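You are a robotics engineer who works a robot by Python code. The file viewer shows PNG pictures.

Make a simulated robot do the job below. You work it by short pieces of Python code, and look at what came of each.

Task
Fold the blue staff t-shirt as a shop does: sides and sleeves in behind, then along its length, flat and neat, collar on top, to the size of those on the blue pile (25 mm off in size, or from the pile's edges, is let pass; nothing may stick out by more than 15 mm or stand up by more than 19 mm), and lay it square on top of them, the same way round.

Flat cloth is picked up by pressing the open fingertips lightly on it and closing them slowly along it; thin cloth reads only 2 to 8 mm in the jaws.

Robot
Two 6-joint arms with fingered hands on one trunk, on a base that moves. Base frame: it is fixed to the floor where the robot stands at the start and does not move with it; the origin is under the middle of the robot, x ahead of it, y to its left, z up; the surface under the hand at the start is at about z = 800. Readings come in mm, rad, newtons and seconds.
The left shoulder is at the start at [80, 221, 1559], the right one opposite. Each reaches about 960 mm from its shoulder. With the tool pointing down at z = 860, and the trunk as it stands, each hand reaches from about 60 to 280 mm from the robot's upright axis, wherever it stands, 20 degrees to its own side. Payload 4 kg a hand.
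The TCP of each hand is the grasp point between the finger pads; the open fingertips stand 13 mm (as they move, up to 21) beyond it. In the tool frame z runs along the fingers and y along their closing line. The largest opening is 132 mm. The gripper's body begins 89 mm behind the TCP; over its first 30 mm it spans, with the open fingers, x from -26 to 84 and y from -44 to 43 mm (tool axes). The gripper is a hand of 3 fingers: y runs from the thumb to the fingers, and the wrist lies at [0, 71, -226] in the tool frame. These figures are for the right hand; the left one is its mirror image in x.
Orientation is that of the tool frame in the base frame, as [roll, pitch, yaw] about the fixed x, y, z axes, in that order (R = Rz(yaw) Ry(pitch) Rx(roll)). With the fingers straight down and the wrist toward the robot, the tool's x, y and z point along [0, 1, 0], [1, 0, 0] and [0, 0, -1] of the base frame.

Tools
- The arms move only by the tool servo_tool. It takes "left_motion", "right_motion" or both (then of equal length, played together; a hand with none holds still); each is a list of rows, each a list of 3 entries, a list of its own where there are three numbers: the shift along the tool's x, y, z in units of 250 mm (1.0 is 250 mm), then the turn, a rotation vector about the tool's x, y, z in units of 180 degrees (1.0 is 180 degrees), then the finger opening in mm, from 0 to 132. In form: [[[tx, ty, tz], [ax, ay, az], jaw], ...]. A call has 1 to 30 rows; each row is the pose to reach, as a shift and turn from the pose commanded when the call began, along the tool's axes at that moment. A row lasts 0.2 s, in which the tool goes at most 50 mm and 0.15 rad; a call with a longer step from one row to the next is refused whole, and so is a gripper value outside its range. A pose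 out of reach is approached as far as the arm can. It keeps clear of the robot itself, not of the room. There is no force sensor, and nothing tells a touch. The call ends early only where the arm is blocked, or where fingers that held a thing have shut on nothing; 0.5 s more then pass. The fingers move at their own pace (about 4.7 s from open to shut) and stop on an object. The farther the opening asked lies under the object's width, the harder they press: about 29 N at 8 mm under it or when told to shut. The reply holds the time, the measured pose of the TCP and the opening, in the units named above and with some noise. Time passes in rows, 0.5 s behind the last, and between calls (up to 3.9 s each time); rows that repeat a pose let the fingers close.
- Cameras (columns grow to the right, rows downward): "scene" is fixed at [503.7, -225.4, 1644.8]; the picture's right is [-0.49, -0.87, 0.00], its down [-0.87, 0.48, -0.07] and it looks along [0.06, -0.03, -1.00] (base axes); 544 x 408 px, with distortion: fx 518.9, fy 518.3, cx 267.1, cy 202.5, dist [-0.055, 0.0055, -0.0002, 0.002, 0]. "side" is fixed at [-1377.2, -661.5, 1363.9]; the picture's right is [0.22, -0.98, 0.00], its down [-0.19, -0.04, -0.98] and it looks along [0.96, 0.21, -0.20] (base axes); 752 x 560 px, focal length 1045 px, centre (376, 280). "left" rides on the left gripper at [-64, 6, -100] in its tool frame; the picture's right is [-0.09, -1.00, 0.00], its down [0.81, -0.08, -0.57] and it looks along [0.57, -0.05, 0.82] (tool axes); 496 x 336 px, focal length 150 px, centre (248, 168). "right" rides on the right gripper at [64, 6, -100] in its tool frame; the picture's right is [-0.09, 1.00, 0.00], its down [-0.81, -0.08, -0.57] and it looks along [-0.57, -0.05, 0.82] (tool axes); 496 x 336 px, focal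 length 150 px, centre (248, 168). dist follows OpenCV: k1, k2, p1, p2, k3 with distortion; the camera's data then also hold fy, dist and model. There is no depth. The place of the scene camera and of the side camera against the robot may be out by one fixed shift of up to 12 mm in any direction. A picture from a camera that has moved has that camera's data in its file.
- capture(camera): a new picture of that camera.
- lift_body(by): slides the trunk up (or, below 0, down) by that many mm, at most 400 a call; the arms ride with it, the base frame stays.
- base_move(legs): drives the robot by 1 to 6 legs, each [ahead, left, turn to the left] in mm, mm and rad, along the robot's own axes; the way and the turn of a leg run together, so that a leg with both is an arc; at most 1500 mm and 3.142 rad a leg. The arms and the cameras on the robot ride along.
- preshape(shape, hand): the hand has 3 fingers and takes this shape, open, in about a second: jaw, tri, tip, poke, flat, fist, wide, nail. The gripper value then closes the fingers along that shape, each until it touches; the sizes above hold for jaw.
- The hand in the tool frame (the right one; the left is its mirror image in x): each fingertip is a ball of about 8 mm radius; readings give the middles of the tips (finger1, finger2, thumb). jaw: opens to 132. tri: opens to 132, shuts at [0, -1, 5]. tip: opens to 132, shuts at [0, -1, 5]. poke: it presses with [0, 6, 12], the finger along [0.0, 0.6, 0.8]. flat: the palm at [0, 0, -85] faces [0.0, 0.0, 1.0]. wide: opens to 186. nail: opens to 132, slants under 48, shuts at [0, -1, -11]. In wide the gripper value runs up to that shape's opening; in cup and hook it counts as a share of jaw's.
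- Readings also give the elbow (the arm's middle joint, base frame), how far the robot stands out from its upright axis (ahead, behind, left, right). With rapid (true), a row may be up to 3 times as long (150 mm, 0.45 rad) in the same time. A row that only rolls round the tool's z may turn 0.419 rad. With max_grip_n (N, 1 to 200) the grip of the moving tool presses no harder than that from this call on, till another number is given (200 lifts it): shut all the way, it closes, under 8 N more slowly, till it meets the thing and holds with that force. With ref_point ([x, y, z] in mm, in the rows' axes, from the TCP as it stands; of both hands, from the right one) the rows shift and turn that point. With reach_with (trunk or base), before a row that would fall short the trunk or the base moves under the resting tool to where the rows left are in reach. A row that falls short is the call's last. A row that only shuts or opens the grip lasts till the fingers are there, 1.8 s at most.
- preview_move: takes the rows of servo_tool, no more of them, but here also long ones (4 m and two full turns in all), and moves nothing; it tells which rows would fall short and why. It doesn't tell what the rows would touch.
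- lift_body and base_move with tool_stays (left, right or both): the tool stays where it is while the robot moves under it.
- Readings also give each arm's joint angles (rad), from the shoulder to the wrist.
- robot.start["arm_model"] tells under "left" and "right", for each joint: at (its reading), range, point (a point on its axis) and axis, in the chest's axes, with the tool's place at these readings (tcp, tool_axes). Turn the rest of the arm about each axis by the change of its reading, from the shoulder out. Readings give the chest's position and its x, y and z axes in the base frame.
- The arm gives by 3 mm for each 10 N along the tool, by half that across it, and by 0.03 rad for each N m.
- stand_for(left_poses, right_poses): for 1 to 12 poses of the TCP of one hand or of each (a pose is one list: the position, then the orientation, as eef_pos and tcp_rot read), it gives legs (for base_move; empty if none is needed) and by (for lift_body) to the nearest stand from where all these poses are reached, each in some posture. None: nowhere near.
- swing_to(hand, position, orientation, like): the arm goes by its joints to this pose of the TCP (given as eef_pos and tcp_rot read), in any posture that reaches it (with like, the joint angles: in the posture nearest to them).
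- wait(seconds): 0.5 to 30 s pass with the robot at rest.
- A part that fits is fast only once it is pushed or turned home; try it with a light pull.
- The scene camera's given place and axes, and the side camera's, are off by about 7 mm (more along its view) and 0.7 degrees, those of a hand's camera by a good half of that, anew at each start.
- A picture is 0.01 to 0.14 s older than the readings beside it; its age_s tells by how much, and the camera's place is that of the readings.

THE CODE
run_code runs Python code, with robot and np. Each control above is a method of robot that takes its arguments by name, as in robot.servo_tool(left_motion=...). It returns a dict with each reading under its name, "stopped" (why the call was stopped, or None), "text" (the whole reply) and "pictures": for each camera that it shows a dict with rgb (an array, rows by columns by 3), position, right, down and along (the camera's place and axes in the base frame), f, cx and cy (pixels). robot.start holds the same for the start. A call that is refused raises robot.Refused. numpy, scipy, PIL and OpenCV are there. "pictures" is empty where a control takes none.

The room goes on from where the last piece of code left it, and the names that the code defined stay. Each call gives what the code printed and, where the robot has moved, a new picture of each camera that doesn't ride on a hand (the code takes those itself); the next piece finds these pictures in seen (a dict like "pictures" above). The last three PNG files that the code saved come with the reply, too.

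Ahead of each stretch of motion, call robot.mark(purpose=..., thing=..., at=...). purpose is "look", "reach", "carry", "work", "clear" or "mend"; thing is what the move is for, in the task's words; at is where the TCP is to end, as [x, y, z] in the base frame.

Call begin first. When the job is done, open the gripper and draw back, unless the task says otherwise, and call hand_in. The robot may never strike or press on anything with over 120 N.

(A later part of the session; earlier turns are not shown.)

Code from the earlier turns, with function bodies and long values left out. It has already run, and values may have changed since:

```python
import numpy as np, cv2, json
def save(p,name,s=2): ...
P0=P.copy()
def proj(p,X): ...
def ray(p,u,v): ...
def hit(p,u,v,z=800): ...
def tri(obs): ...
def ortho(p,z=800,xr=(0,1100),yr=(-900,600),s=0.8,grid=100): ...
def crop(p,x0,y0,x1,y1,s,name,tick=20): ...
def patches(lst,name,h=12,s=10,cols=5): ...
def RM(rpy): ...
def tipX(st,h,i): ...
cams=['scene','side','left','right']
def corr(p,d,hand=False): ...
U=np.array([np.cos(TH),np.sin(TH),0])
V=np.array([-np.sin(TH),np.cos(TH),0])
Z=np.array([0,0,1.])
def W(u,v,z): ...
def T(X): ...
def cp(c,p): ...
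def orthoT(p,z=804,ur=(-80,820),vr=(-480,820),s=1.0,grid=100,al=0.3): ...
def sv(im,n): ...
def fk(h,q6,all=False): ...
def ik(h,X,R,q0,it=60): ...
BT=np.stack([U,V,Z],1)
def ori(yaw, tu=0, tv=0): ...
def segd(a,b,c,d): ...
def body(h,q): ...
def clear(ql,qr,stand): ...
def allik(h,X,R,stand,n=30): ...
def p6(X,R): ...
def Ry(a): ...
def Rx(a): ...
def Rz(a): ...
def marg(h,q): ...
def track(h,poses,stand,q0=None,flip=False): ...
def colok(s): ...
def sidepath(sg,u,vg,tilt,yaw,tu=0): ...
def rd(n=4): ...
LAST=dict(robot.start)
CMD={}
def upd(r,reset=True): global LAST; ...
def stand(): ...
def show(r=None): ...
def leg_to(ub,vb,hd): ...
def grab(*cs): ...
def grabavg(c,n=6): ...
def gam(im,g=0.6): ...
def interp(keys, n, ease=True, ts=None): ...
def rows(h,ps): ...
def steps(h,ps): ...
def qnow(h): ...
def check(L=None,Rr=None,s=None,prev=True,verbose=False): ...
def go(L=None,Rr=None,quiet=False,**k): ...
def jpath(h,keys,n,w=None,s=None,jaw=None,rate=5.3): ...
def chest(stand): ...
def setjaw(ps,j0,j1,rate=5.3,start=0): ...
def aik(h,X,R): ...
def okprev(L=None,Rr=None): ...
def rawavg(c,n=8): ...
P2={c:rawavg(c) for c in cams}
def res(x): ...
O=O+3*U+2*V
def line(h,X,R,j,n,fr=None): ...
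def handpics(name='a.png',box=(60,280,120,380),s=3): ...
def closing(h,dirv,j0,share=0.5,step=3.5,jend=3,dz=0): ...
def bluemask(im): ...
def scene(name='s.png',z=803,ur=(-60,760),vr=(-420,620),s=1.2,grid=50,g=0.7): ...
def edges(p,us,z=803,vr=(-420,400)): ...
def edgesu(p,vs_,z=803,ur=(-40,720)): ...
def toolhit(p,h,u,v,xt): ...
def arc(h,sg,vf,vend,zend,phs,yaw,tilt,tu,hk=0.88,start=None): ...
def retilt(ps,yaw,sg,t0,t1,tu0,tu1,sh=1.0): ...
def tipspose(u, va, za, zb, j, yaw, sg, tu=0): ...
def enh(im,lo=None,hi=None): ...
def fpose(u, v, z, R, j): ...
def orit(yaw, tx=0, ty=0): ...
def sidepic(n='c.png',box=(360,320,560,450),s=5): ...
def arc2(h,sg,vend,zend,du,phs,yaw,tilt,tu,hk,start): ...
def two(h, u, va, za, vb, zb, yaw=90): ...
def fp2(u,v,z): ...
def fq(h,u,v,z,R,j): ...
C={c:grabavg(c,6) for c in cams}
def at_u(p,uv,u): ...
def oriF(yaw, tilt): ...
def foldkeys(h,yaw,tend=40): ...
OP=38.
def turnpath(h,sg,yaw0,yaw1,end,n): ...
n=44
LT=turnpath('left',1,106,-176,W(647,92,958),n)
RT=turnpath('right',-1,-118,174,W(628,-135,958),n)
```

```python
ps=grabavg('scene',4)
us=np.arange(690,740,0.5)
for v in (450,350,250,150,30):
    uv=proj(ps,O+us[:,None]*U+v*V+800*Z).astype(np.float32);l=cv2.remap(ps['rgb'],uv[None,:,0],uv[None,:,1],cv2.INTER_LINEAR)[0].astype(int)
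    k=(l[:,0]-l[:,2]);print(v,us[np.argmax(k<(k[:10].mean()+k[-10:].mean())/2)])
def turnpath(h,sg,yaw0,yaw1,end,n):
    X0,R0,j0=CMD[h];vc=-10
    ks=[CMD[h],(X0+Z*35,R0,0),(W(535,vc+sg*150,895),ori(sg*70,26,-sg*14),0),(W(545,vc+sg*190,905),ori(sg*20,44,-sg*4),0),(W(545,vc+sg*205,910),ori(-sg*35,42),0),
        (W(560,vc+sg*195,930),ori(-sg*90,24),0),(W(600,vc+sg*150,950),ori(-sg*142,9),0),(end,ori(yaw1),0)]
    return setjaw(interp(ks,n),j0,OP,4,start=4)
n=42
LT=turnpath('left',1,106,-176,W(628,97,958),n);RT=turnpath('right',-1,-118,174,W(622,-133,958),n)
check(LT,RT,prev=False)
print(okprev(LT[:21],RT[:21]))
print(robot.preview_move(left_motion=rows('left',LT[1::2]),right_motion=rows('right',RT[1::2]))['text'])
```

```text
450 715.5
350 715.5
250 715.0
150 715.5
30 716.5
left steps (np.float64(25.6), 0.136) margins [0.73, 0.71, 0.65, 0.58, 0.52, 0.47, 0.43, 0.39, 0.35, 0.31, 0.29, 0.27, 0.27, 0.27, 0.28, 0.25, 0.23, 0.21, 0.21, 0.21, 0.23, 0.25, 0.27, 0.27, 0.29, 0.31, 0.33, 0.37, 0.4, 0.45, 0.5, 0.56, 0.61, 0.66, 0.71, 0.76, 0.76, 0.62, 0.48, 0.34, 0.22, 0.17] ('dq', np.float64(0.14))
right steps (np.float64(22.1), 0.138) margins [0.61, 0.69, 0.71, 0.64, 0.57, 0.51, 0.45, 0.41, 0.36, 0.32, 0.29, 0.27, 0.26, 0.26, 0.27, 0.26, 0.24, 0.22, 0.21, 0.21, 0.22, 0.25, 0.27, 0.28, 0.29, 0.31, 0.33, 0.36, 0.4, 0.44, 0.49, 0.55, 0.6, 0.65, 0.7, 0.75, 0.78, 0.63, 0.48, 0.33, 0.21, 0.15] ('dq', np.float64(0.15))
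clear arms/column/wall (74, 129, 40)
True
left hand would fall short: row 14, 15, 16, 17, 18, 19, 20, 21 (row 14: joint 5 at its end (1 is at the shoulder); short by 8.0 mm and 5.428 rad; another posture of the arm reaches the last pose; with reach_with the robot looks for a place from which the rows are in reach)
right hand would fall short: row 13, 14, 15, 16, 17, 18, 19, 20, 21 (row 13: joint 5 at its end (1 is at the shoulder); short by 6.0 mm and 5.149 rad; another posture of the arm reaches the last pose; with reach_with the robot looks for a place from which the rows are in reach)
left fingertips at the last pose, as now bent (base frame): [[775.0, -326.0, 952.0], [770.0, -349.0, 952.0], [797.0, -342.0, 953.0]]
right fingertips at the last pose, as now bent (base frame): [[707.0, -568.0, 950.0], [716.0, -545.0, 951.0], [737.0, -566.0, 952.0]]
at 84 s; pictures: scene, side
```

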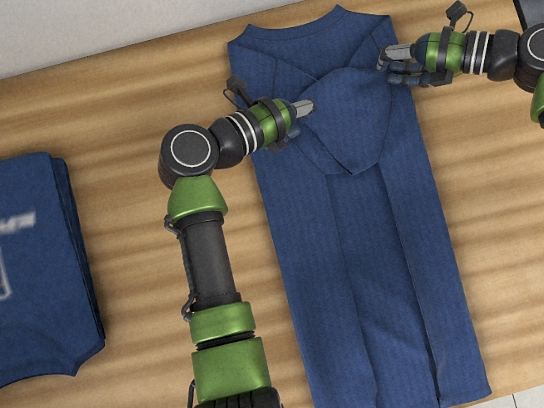

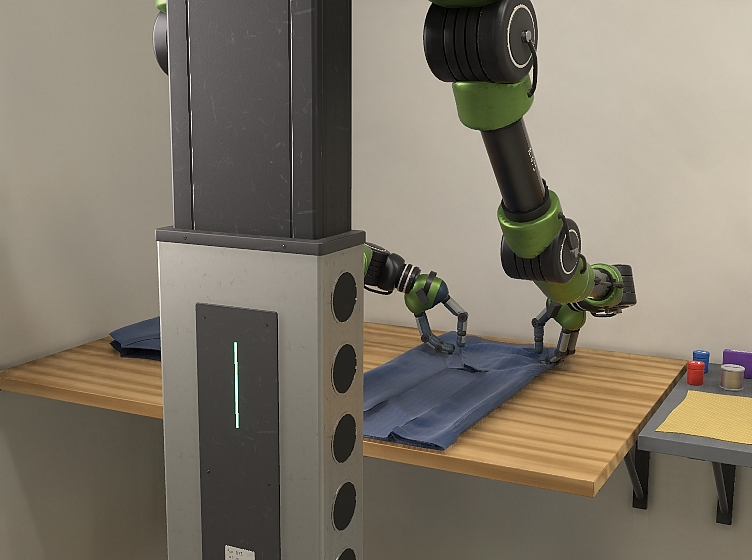

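```python
robot.mark(purpose='reach',thing='shoulders of the t-shirt, for the length fold',at=W(639,97,815).tolist())
r=go(LT[:21],RT[:21],quiet=True)
if not r['stopped'] and okprev(LT[21:],RT[21:]):
    go(LT[21:],RT[21:])
    r=robot.lift_body(by=-100);upd(r)
    for h in CMD: CMD[h]=(CMD[h][0],CMD[h][1],OP)
show();p=scene(vr=(-300,300),s=1.4);C=handpics(box=(0,336,0,496),s=1.6)
```

```text
t 93.3 stopped None stand [-138.8   -4.1    0.  -149.8]
  left [628.5  96.4 957.3] cmd [628.  97. 958.] rot err [ 0.007 -0.005  0.   ] grip 37.4 q [-0.21  0.75  1.   -0.21 -1.07 -2.83]
     tips [[600.3, 106.4, 952.2], [602.3, 82.7, 952.0], [656.3, 98.3, 953.4]] tz [5.0, 5.1, 4.1]
  right [ 622.7 -132.6  955.9] cmd [ 622. -133.  958.] rot err [-0.004  0.002  0.004] grip 36.5 q [-0.16  0.72  1.06 -0.19 -1.1  -2.85]
     tips [[594.0, -141.3, 950.6], [597.2, -118.6, 950.8], [650.3, -135.6, 951.5]] tz [5.4, 5.2, 4.3]
t 95.0 stopped None stand [-138.7   -4.     0.  -249.6]
  left [629.2  96.1 858.3] cmd [629.2  96.1 858.3] rot err [0. 0. 0.] grip 37.4 q [-0.21  0.76  1.   -0.21 -1.07 -2.83]
     tips [[601.0, 106.1, 853.2], [603.0, 82.4, 853.0], [657.0, 98.1, 854.4]] tz [5.0, 5.1, 4.1]
  right [ 623.  -132.3  857.1] cmd [ 623.  -132.3  857.1] rot err [0. 0. 0.] grip 36.5 q [-0.16  0.72  1.06 -0.19 -1.1  -2.85]
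     tips [[594.3, -141.0, 851.8], [597.4, -118.3, 851.9], [650.6, -135.4, 852.8]] tz [5.4, 5.2, 4.3]
at 95 s; pictures: scene, side, s.png, a.png
```

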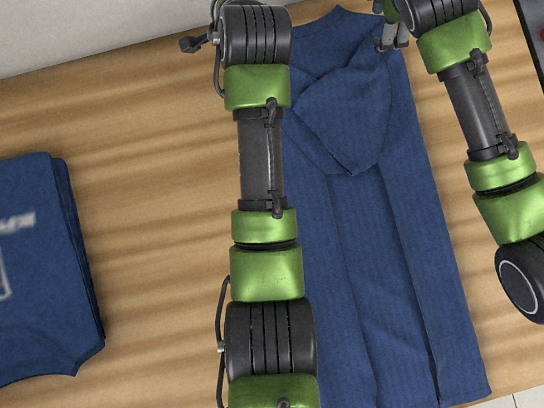

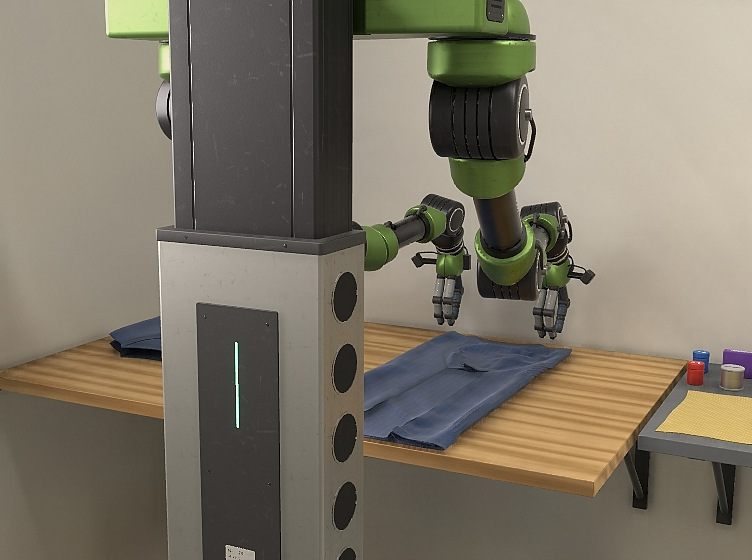

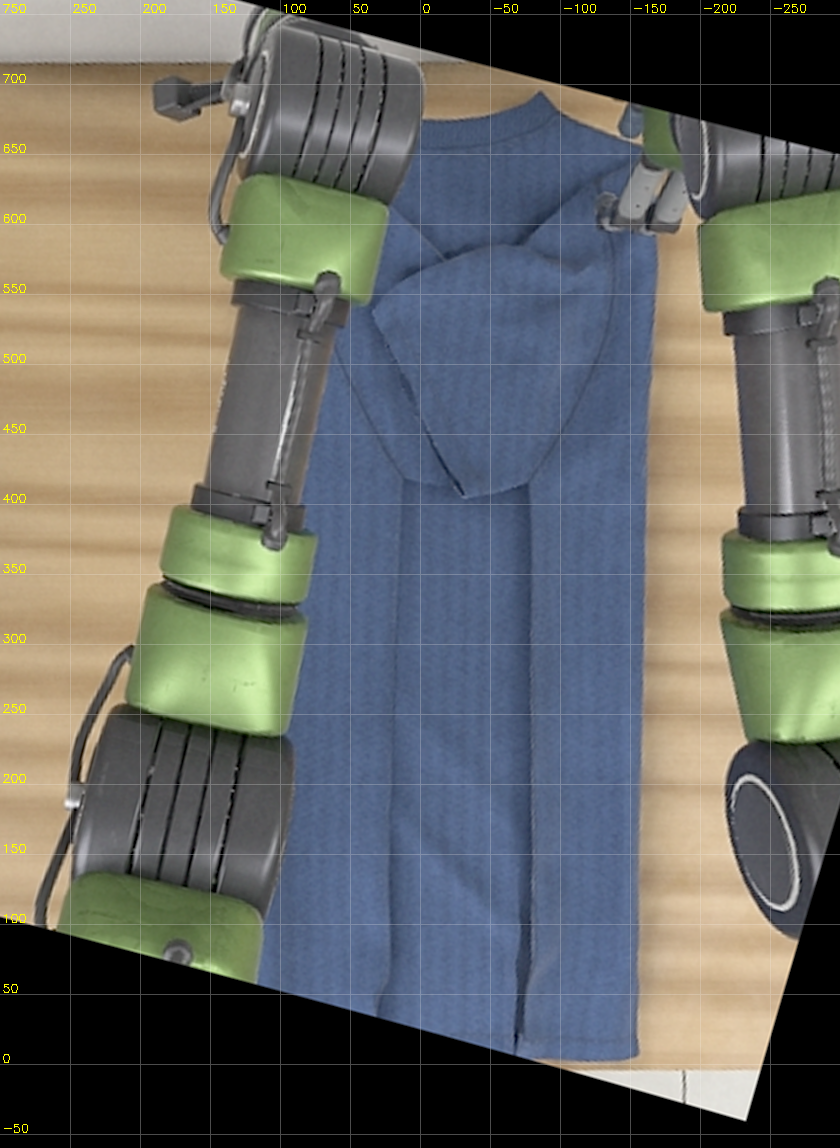

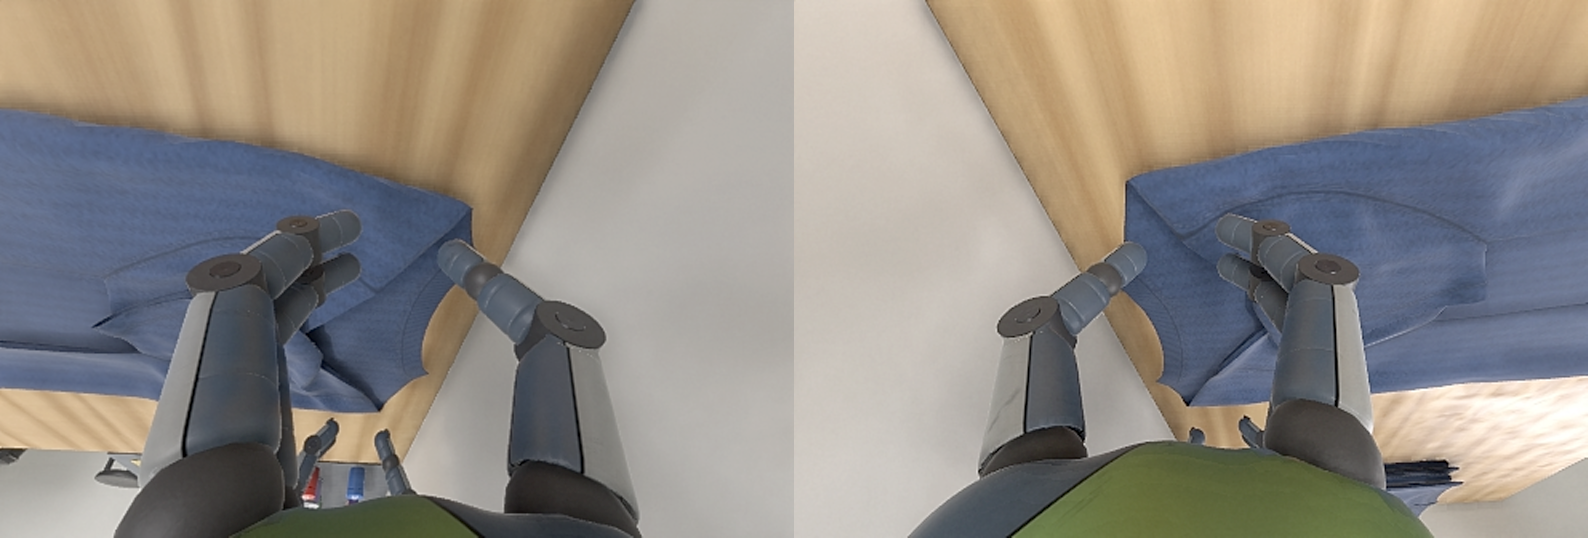

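```python
sv(gam(np.hstack([orthoT(C['left'],z=805,ur=(540,730),vr=(20,180),s=3.5,grid=20,al=0.15),orthoT(C['right'],z=805,ur=(540,730),vr=(-220,-60),s=3.5,grid=20,al=0.15)]),0.7),'a.png')
print(toolhit(C['left'],'left',355.6,200.6,-12),toolhit(C['left'],'left',379,202,-12),toolhit(C['left'],'left',397,290,-12))
for uv in [(396,0),(320,148)]: print(T(hit(C['left'],*uv,800)).round(1))
for uv in [(82,0),(165,143)]: print(T(hit(C['right'],*uv,800)).round(1))
```

```text
[-12. -52. -47.] [-12. -64. -47.] [-12. -42. -83.]
[717.9 211.8 800. ]
[715.6  90.7 800. ]
[ 718.9 -258.8  800. ]
[ 717.2 -139.7  800. ]
at 95 s; pictures: a.png
```

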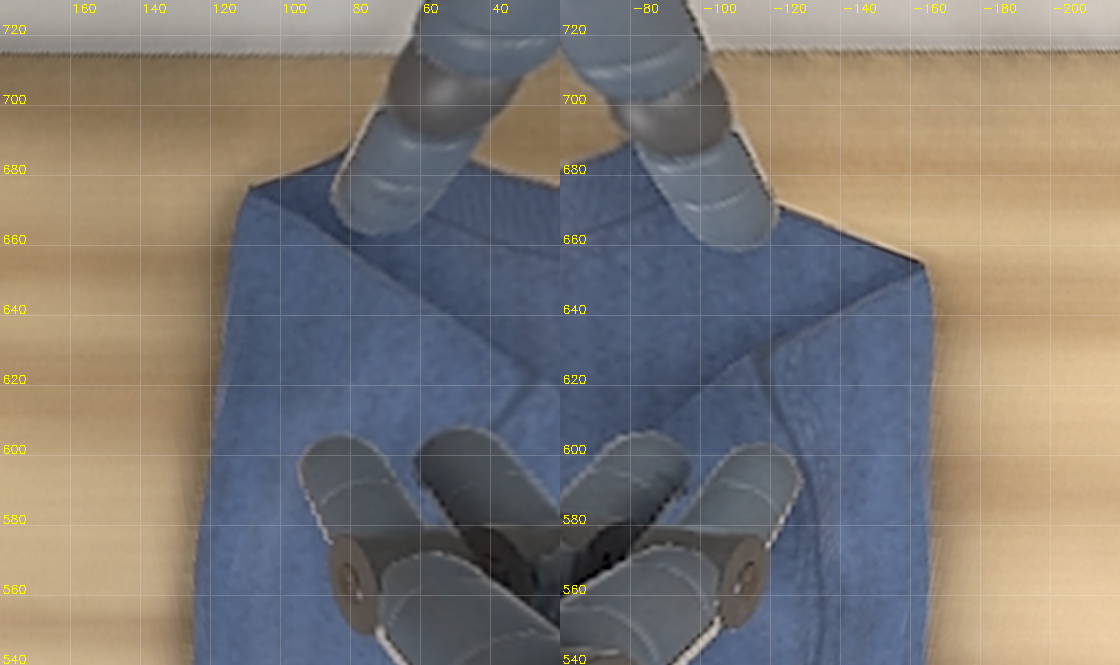

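```python
fr=[.3,.6,.8,.91,.97,1]
L=line('left',W(641.5,90,812.8),ori(-176,-2),OP,6,fr);Rr=line('right',W(628,-130,812.8),ori(174,-2),OP,6,fr)
check(L,Rr,prev=False)
if okprev(L,Rr):
    go(L,Rr);C=handpics()
```

```text
left steps (np.float64(14.3), 0.012) margins [0.18, 0.2, 0.21, 0.21, 0.22, 0.22] ('dq', np.float64(0.09))
right steps (np.float64(13.4), 0.01) margins [0.16, 0.17, 0.18, 0.18, 0.18, 0.18] ('dq', np.float64(0.06))
clear arms/column/wall (68, 129, 22)
t 96.9 stopped None stand [-138.8   -4.1    0.  -249.5]
  left [640.9  90.5 816.9] cmd [641.5  90.  812.8] rot err [-0.002  0.002  0.   ] grip 37.9 q [-0.2   0.88  0.65 -0.22 -0.89 -2.79]
     tips [[612.8, 100.1, 812.5], [614.0, 76.3, 813.6], [668.3, 92.0, 812.0]] tz [5.4, 4.3, 3.9]
  right [ 627.1 -130.3  816.9] cmd [ 628.  -130.   812.8] rot err [ 0.001 -0.006 -0.003] grip 37.9 q [-0.16  0.77  0.84 -0.19 -0.98 -2.83]
     tips [[598.3, -139.1, 812.4], [601.7, -115.6, 812.9], [654.6, -133.1, 811.7]] tz [5.4, 4.9, 4.3]
at 97 s; pictures: scene, side, a.png
```

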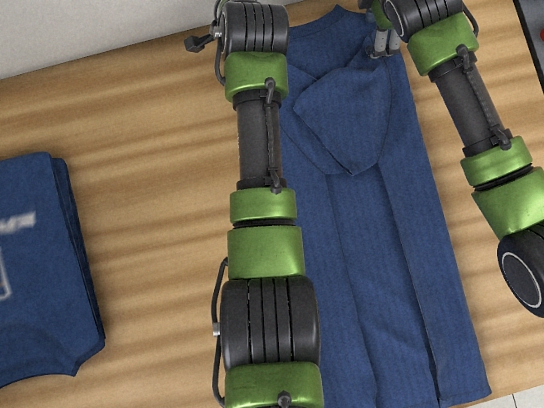

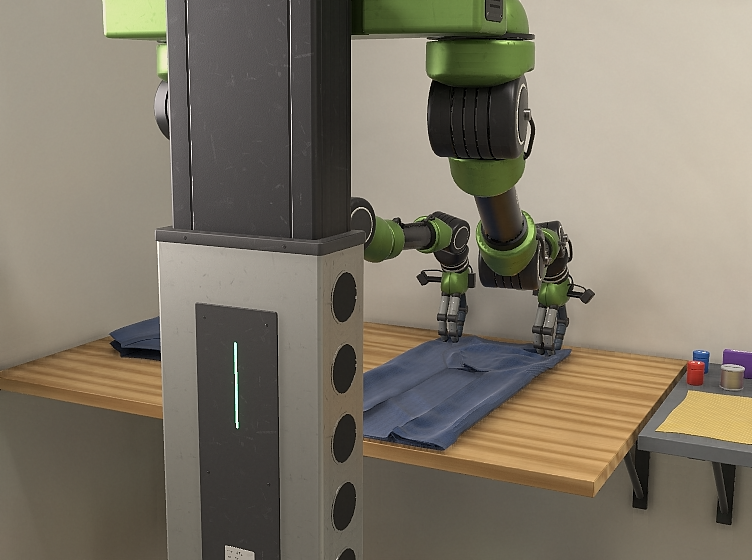

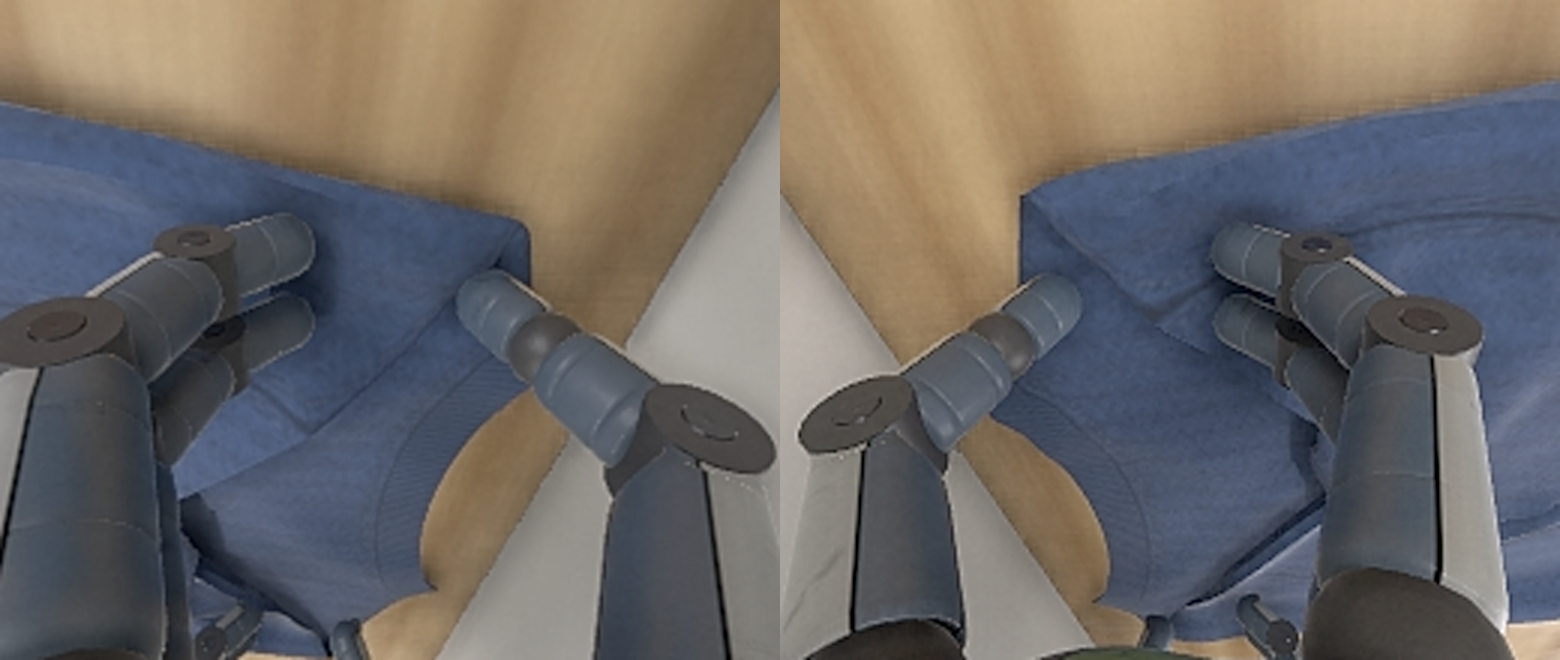

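```python
def closing2(h,R1,dirv,j0,share,step=3.45):
    ps=closing(h,dirv,j0,share,step);return [(p[0],R1,p[2]) for p in ps]
go(closing2('left',ori(-176,-3),-U,OP,0.55),closing2('right',ori(174,-3),-U,OP,0.55));C=handpics()
p=scene(vr=(-300,300),s=1.4);sidepic(box=(360,290,590,460))
```

```text
t 100.1 stopped None stand [-138.8   -4.1    0.  -249.6]
  left [623.4  89.8 815. ] cmd [622.2  90.  812.8] rot err [-0.     0.001  0.   ] grip 10.9 q [-0.21  0.8   0.8  -0.21 -0.98 -2.8 ]
     tips [[614.0, 100.8, 812.9], [617.6, 77.9, 813.6], [630.0, 90.2, 814.8]] tz [2.6, 1.7, -0.1]
  right [ 609.3 -129.5  815.1] cmd [ 608.8 -130.   812.8] rot err [ 0.003 -0.001 -0.003] grip 10.4 q [-0.16  0.71  0.96 -0.19 -1.04 -2.84]
     tips [[600.8, -140.3, 813.6], [603.5, -116.8, 812.7], [617.3, -129.7, 814.0]] tz [1.9, 2.7, 0.7]
at 100 s; pictures: scene, side, a.png, s.png, c.png
```

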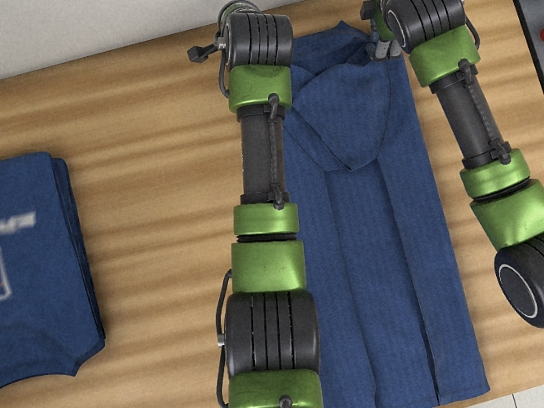

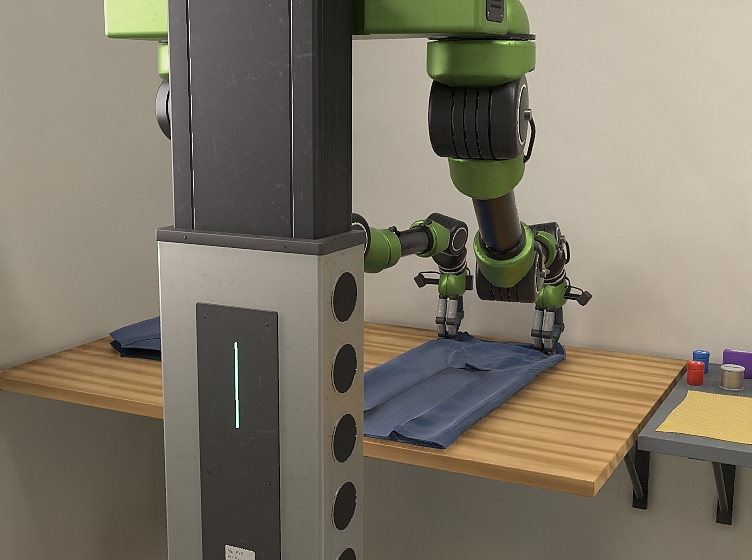

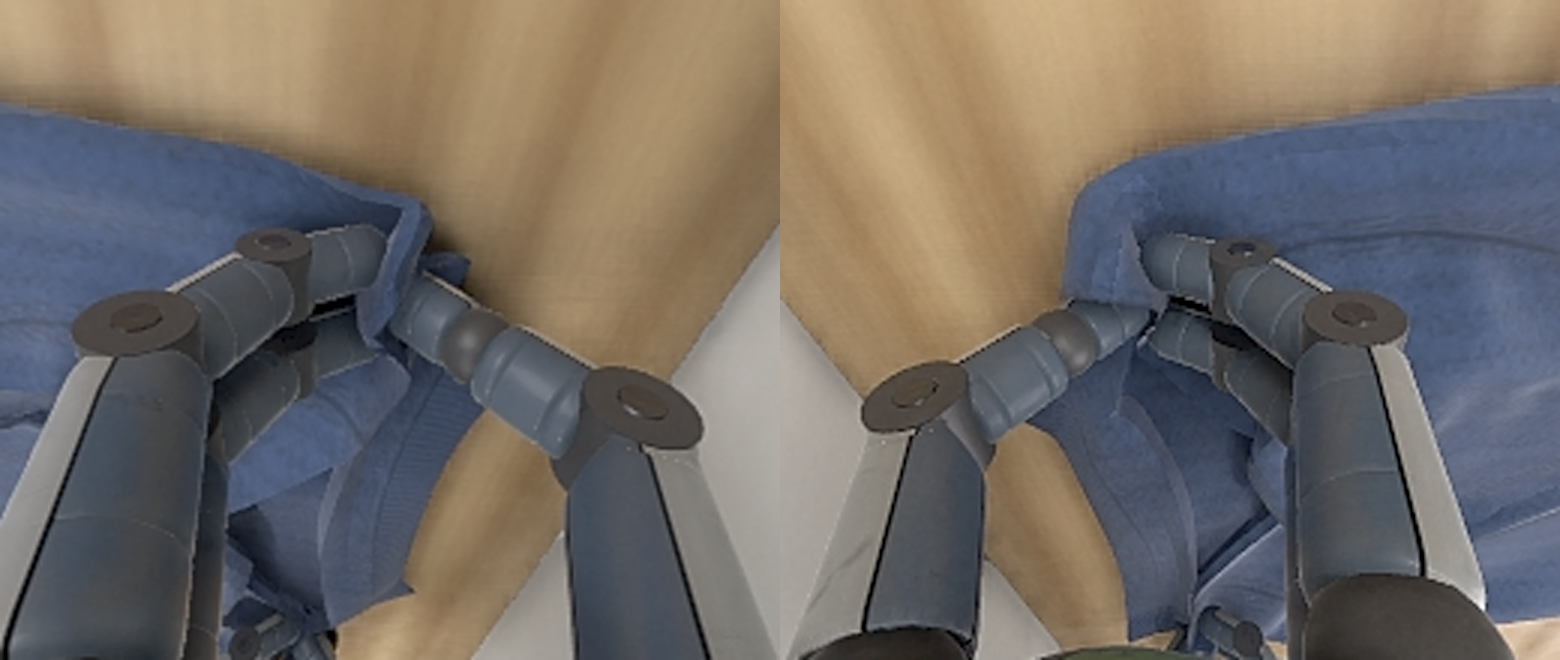

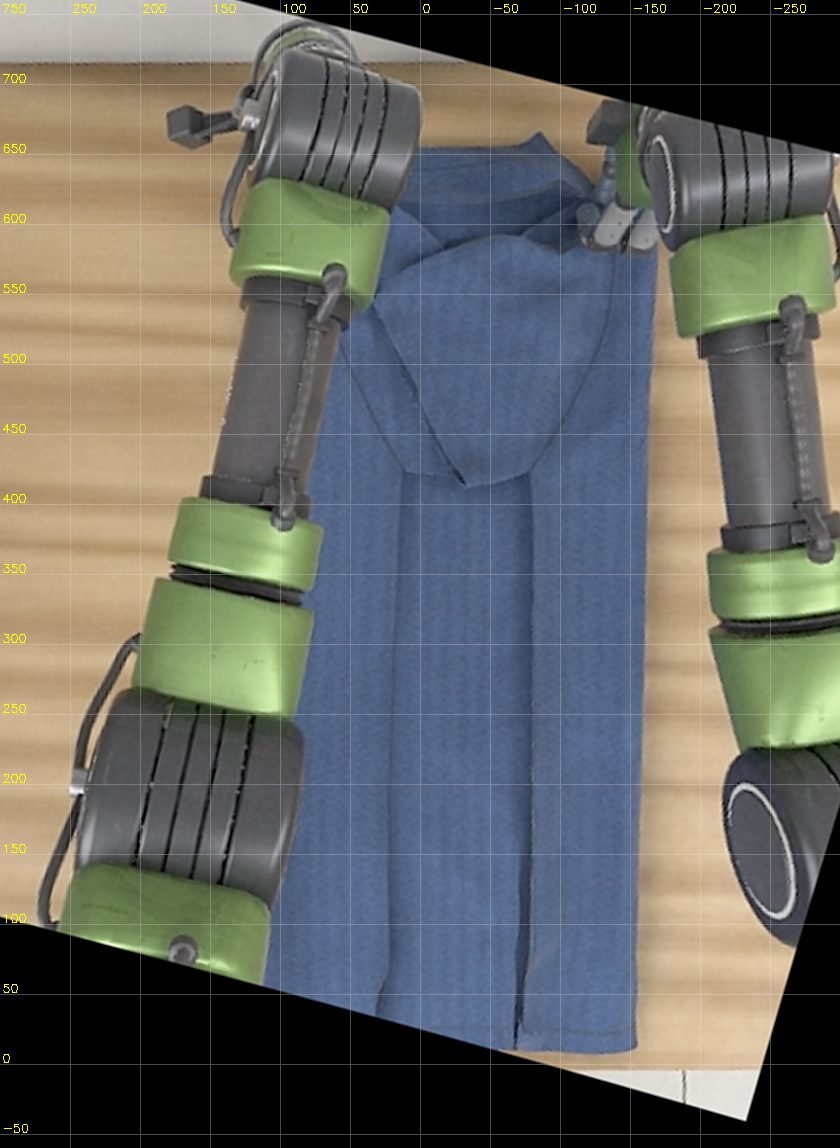

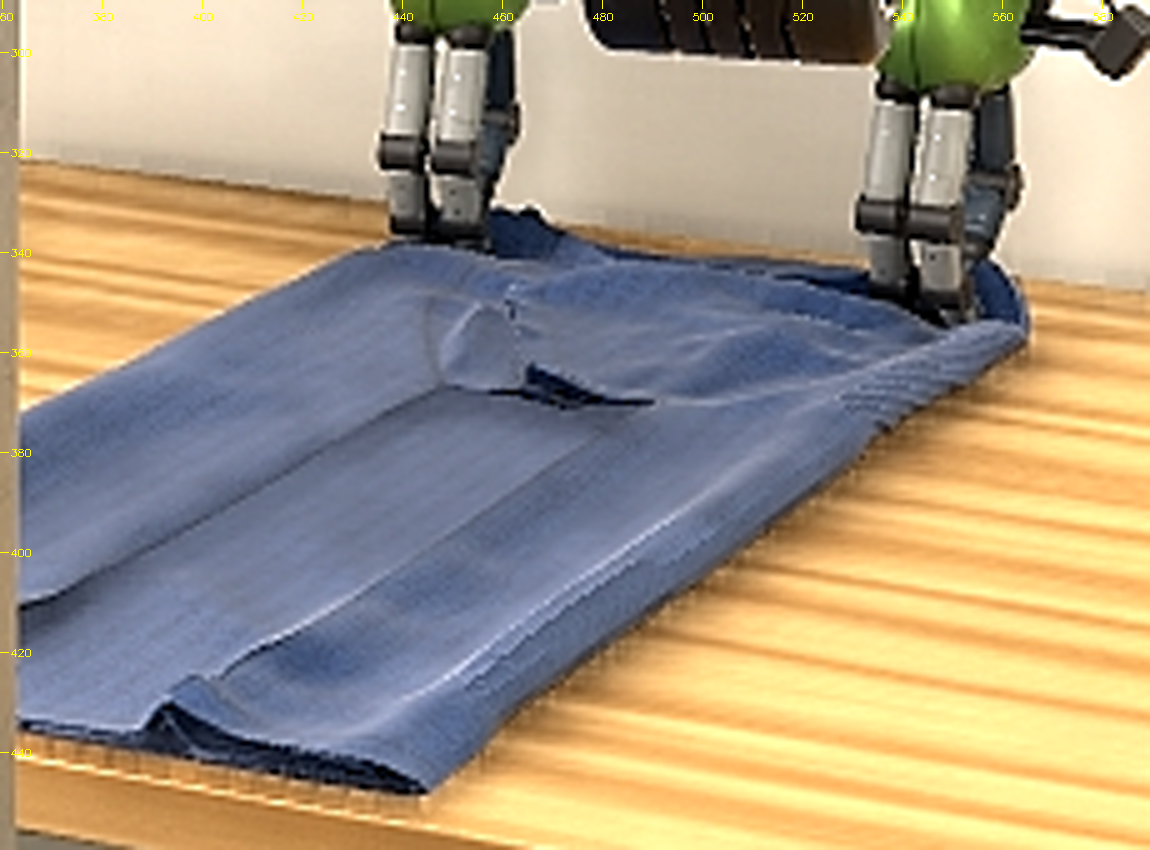

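```python
G2=dict(CMD)
def lift1(h,yaw,n=12):
    t=T(G2[h][0]);w=np.minimum(1,np.minimum(np.arange(n)+1,n-np.arange(n))/3);f=np.cumsum(w)/w.sum()
    return [(W(t[0]-165*(0.45*x+0.55*x*x),t[1]+3*x,t[2]+180*(1.35*x-0.35*x*x)),ori(yaw,-3+17*x),0.) for x in f]
L=lift1('left',-176);Rr=lift1('right',174)
check(L,Rr,prev=False)
if okprev(L,Rr):
    robot.mark(purpose='work',thing='fold the t-shirt along its length, collar to hem',at=W(39,100,835).tolist())
    go(L,Rr);C=handpics(box=(0,336,0,496),s=1.6);p=scene(vr=(-300,300),s=1.4);sidepic(box=(360,220,620,460),s=4)
```

```text
left steps (np.float64(26.6), 0.03) margins [0.2, 0.18, 0.17, 0.16, 0.16, 0.15, 0.14, 0.14, 0.13, 0.13, 0.13, 0.13] ('dq', np.float64(0.15))
right steps (np.float64(26.6), 0.03) margins [0.17, 0.16, 0.15, 0.14, 0.13, 0.13, 0.12, 0.12, 0.12, 0.11, 0.11, 0.11] ('dq', np.float64(0.14))
clear arms/column/wall (68, 129, 43)
t 103.2 stopped None stand [-138.8   -4.1    0.  -249.6]
  left [456.8  93.8 991.7] cmd [457.3  93.  992.8] rot err [-0.004  0.002  0.001] grip 10.2 q [-0.32  0.33  2.08 -0.3  -1.51 -2.88]
     tips [[448.5, 104.7, 986.9], [451.7, 81.9, 988.7], [463.3, 93.3, 992.9]] tz [2.6, 1.7, 0.4]
  right [ 442.9 -127.5  991.9] cmd [ 443.8 -127.   992.8] rot err [-0.001 -0.003 -0.005] grip 9.2 q [-0.26  0.28  2.15 -0.27 -1.52 -2.89]
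     tips [[435.2, -138.4, 988.0], [438.1, -114.8, 987.9], [450.0, -128.9, 992.4]] tz [1.9, 2.7, 1.2]
at 104 s; pictures: scene, side, a.png, s.png, c.png
```

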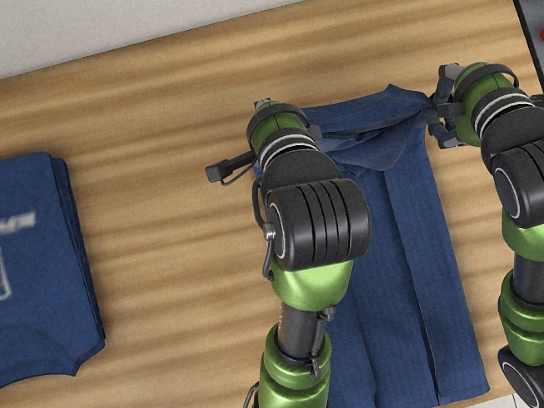

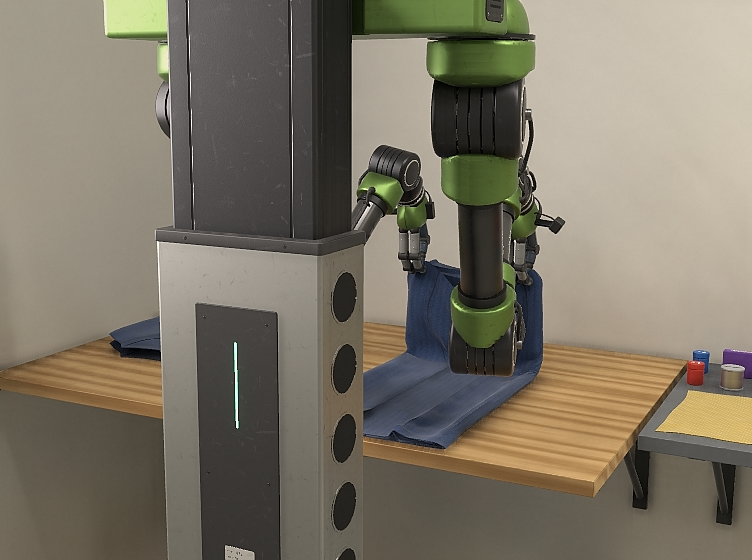

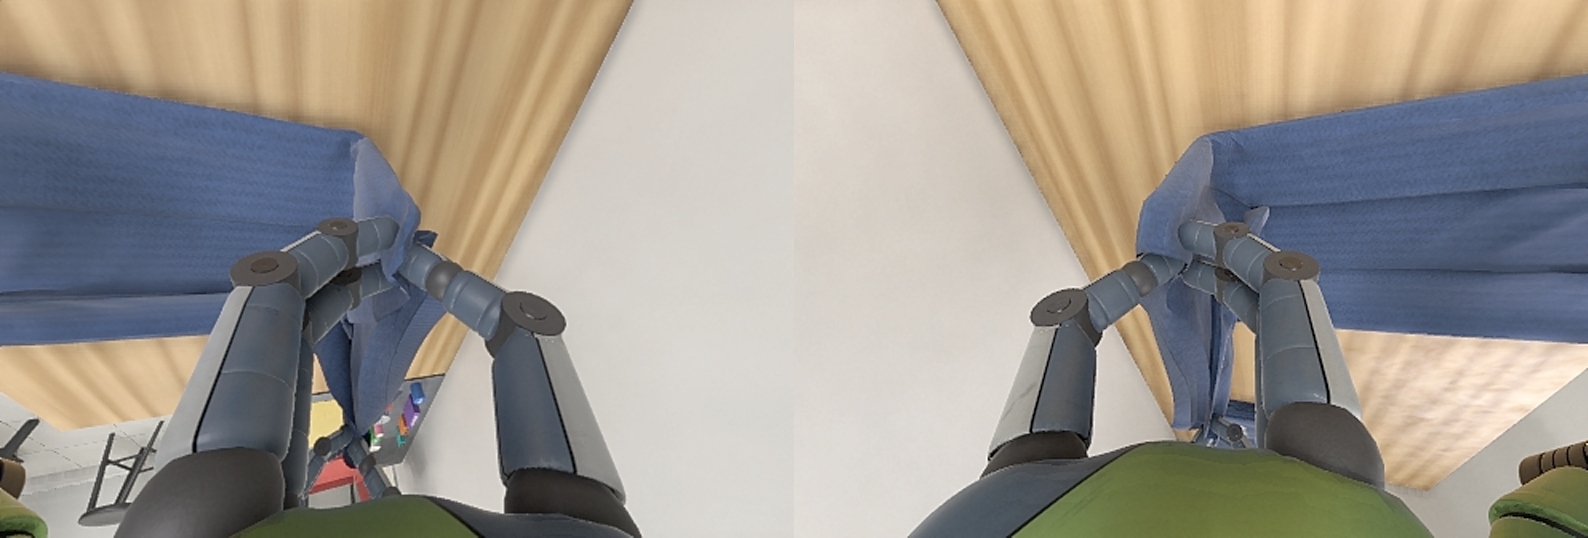

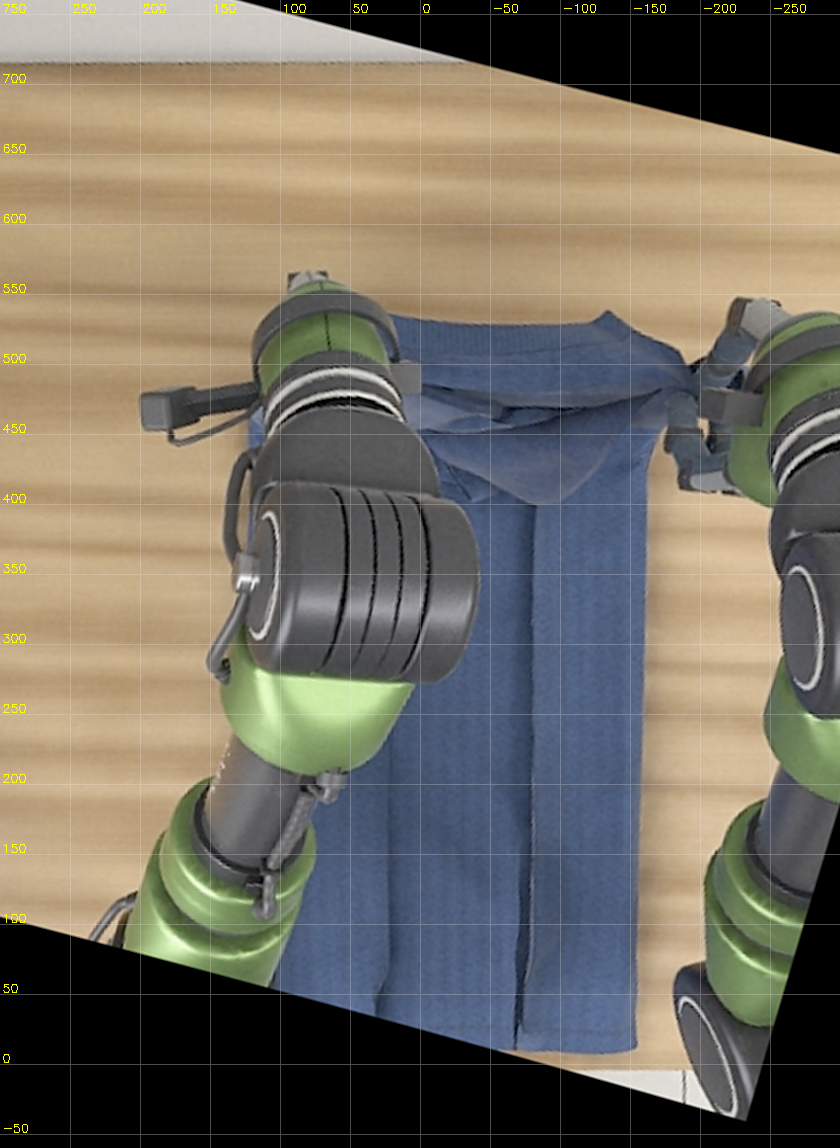

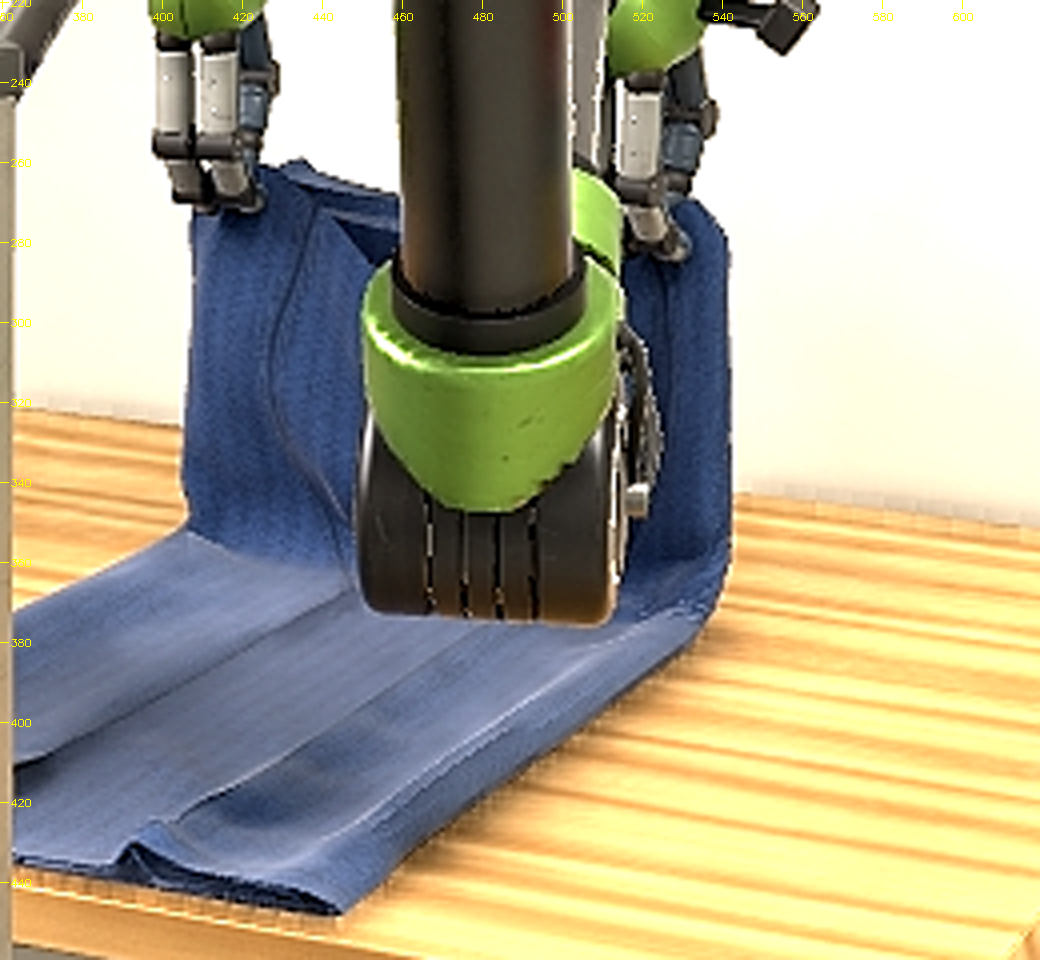

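```python
print([T(hit(cp('right',P2['right']),*uv,0)).round() for uv in [(267,208),(235,227),(442,198),(430,236)]])
robot.mark(purpose='work',thing='fold the t-shirt along its length, collar to hem',at=W(157,93,992).tolist())
r=robot.base_move(legs=[[-300,0,0]]);upd(r)
for h in CMD: CMD[h]=(CMD[h][0],CMD[h][1],0.)
show();C=handpics(box=(0,336,0,496),s=1.6);p=scene(vr=(-300,300),s=1.4);sidepic(box=(300,220,600,470),s=4)
```

```text
[array([-1233.,   103.,     0.]), array([-1550.,   506.,     0.]), array([-1250., -1753.,     0.]), array([-1998., -2057.,     0.])]
t 106.5 stopped None stand [-447.1    1.4   -0.5 -249.7]
  left [152.1  92.7 991.8] cmd [152.1  92.7 991.8] rot err [0. 0. 0.] grip 10.2 q [-0.32  0.33  2.08 -0.3  -1.51 -2.88]
     tips [[143.7, 103.7, 987.1], [146.9, 80.9, 988.8], [158.5, 92.3, 993.0]] tz [2.6, 1.7, 0.4]
  right [ 138.  -128.2  991.3] cmd [ 138.  -128.2  991.3] rot err [0. 0. 0.] grip 9.2 q [-0.26  0.28  2.15 -0.27 -1.52 -2.89]
     tips [[130.2, -139.0, 987.4], [133.1, -115.5, 987.4], [145.1, -129.5, 991.8]] tz [1.9, 2.7, 1.2]
at 106 s; pictures: scene, side, a.png, s.png, c.png
```

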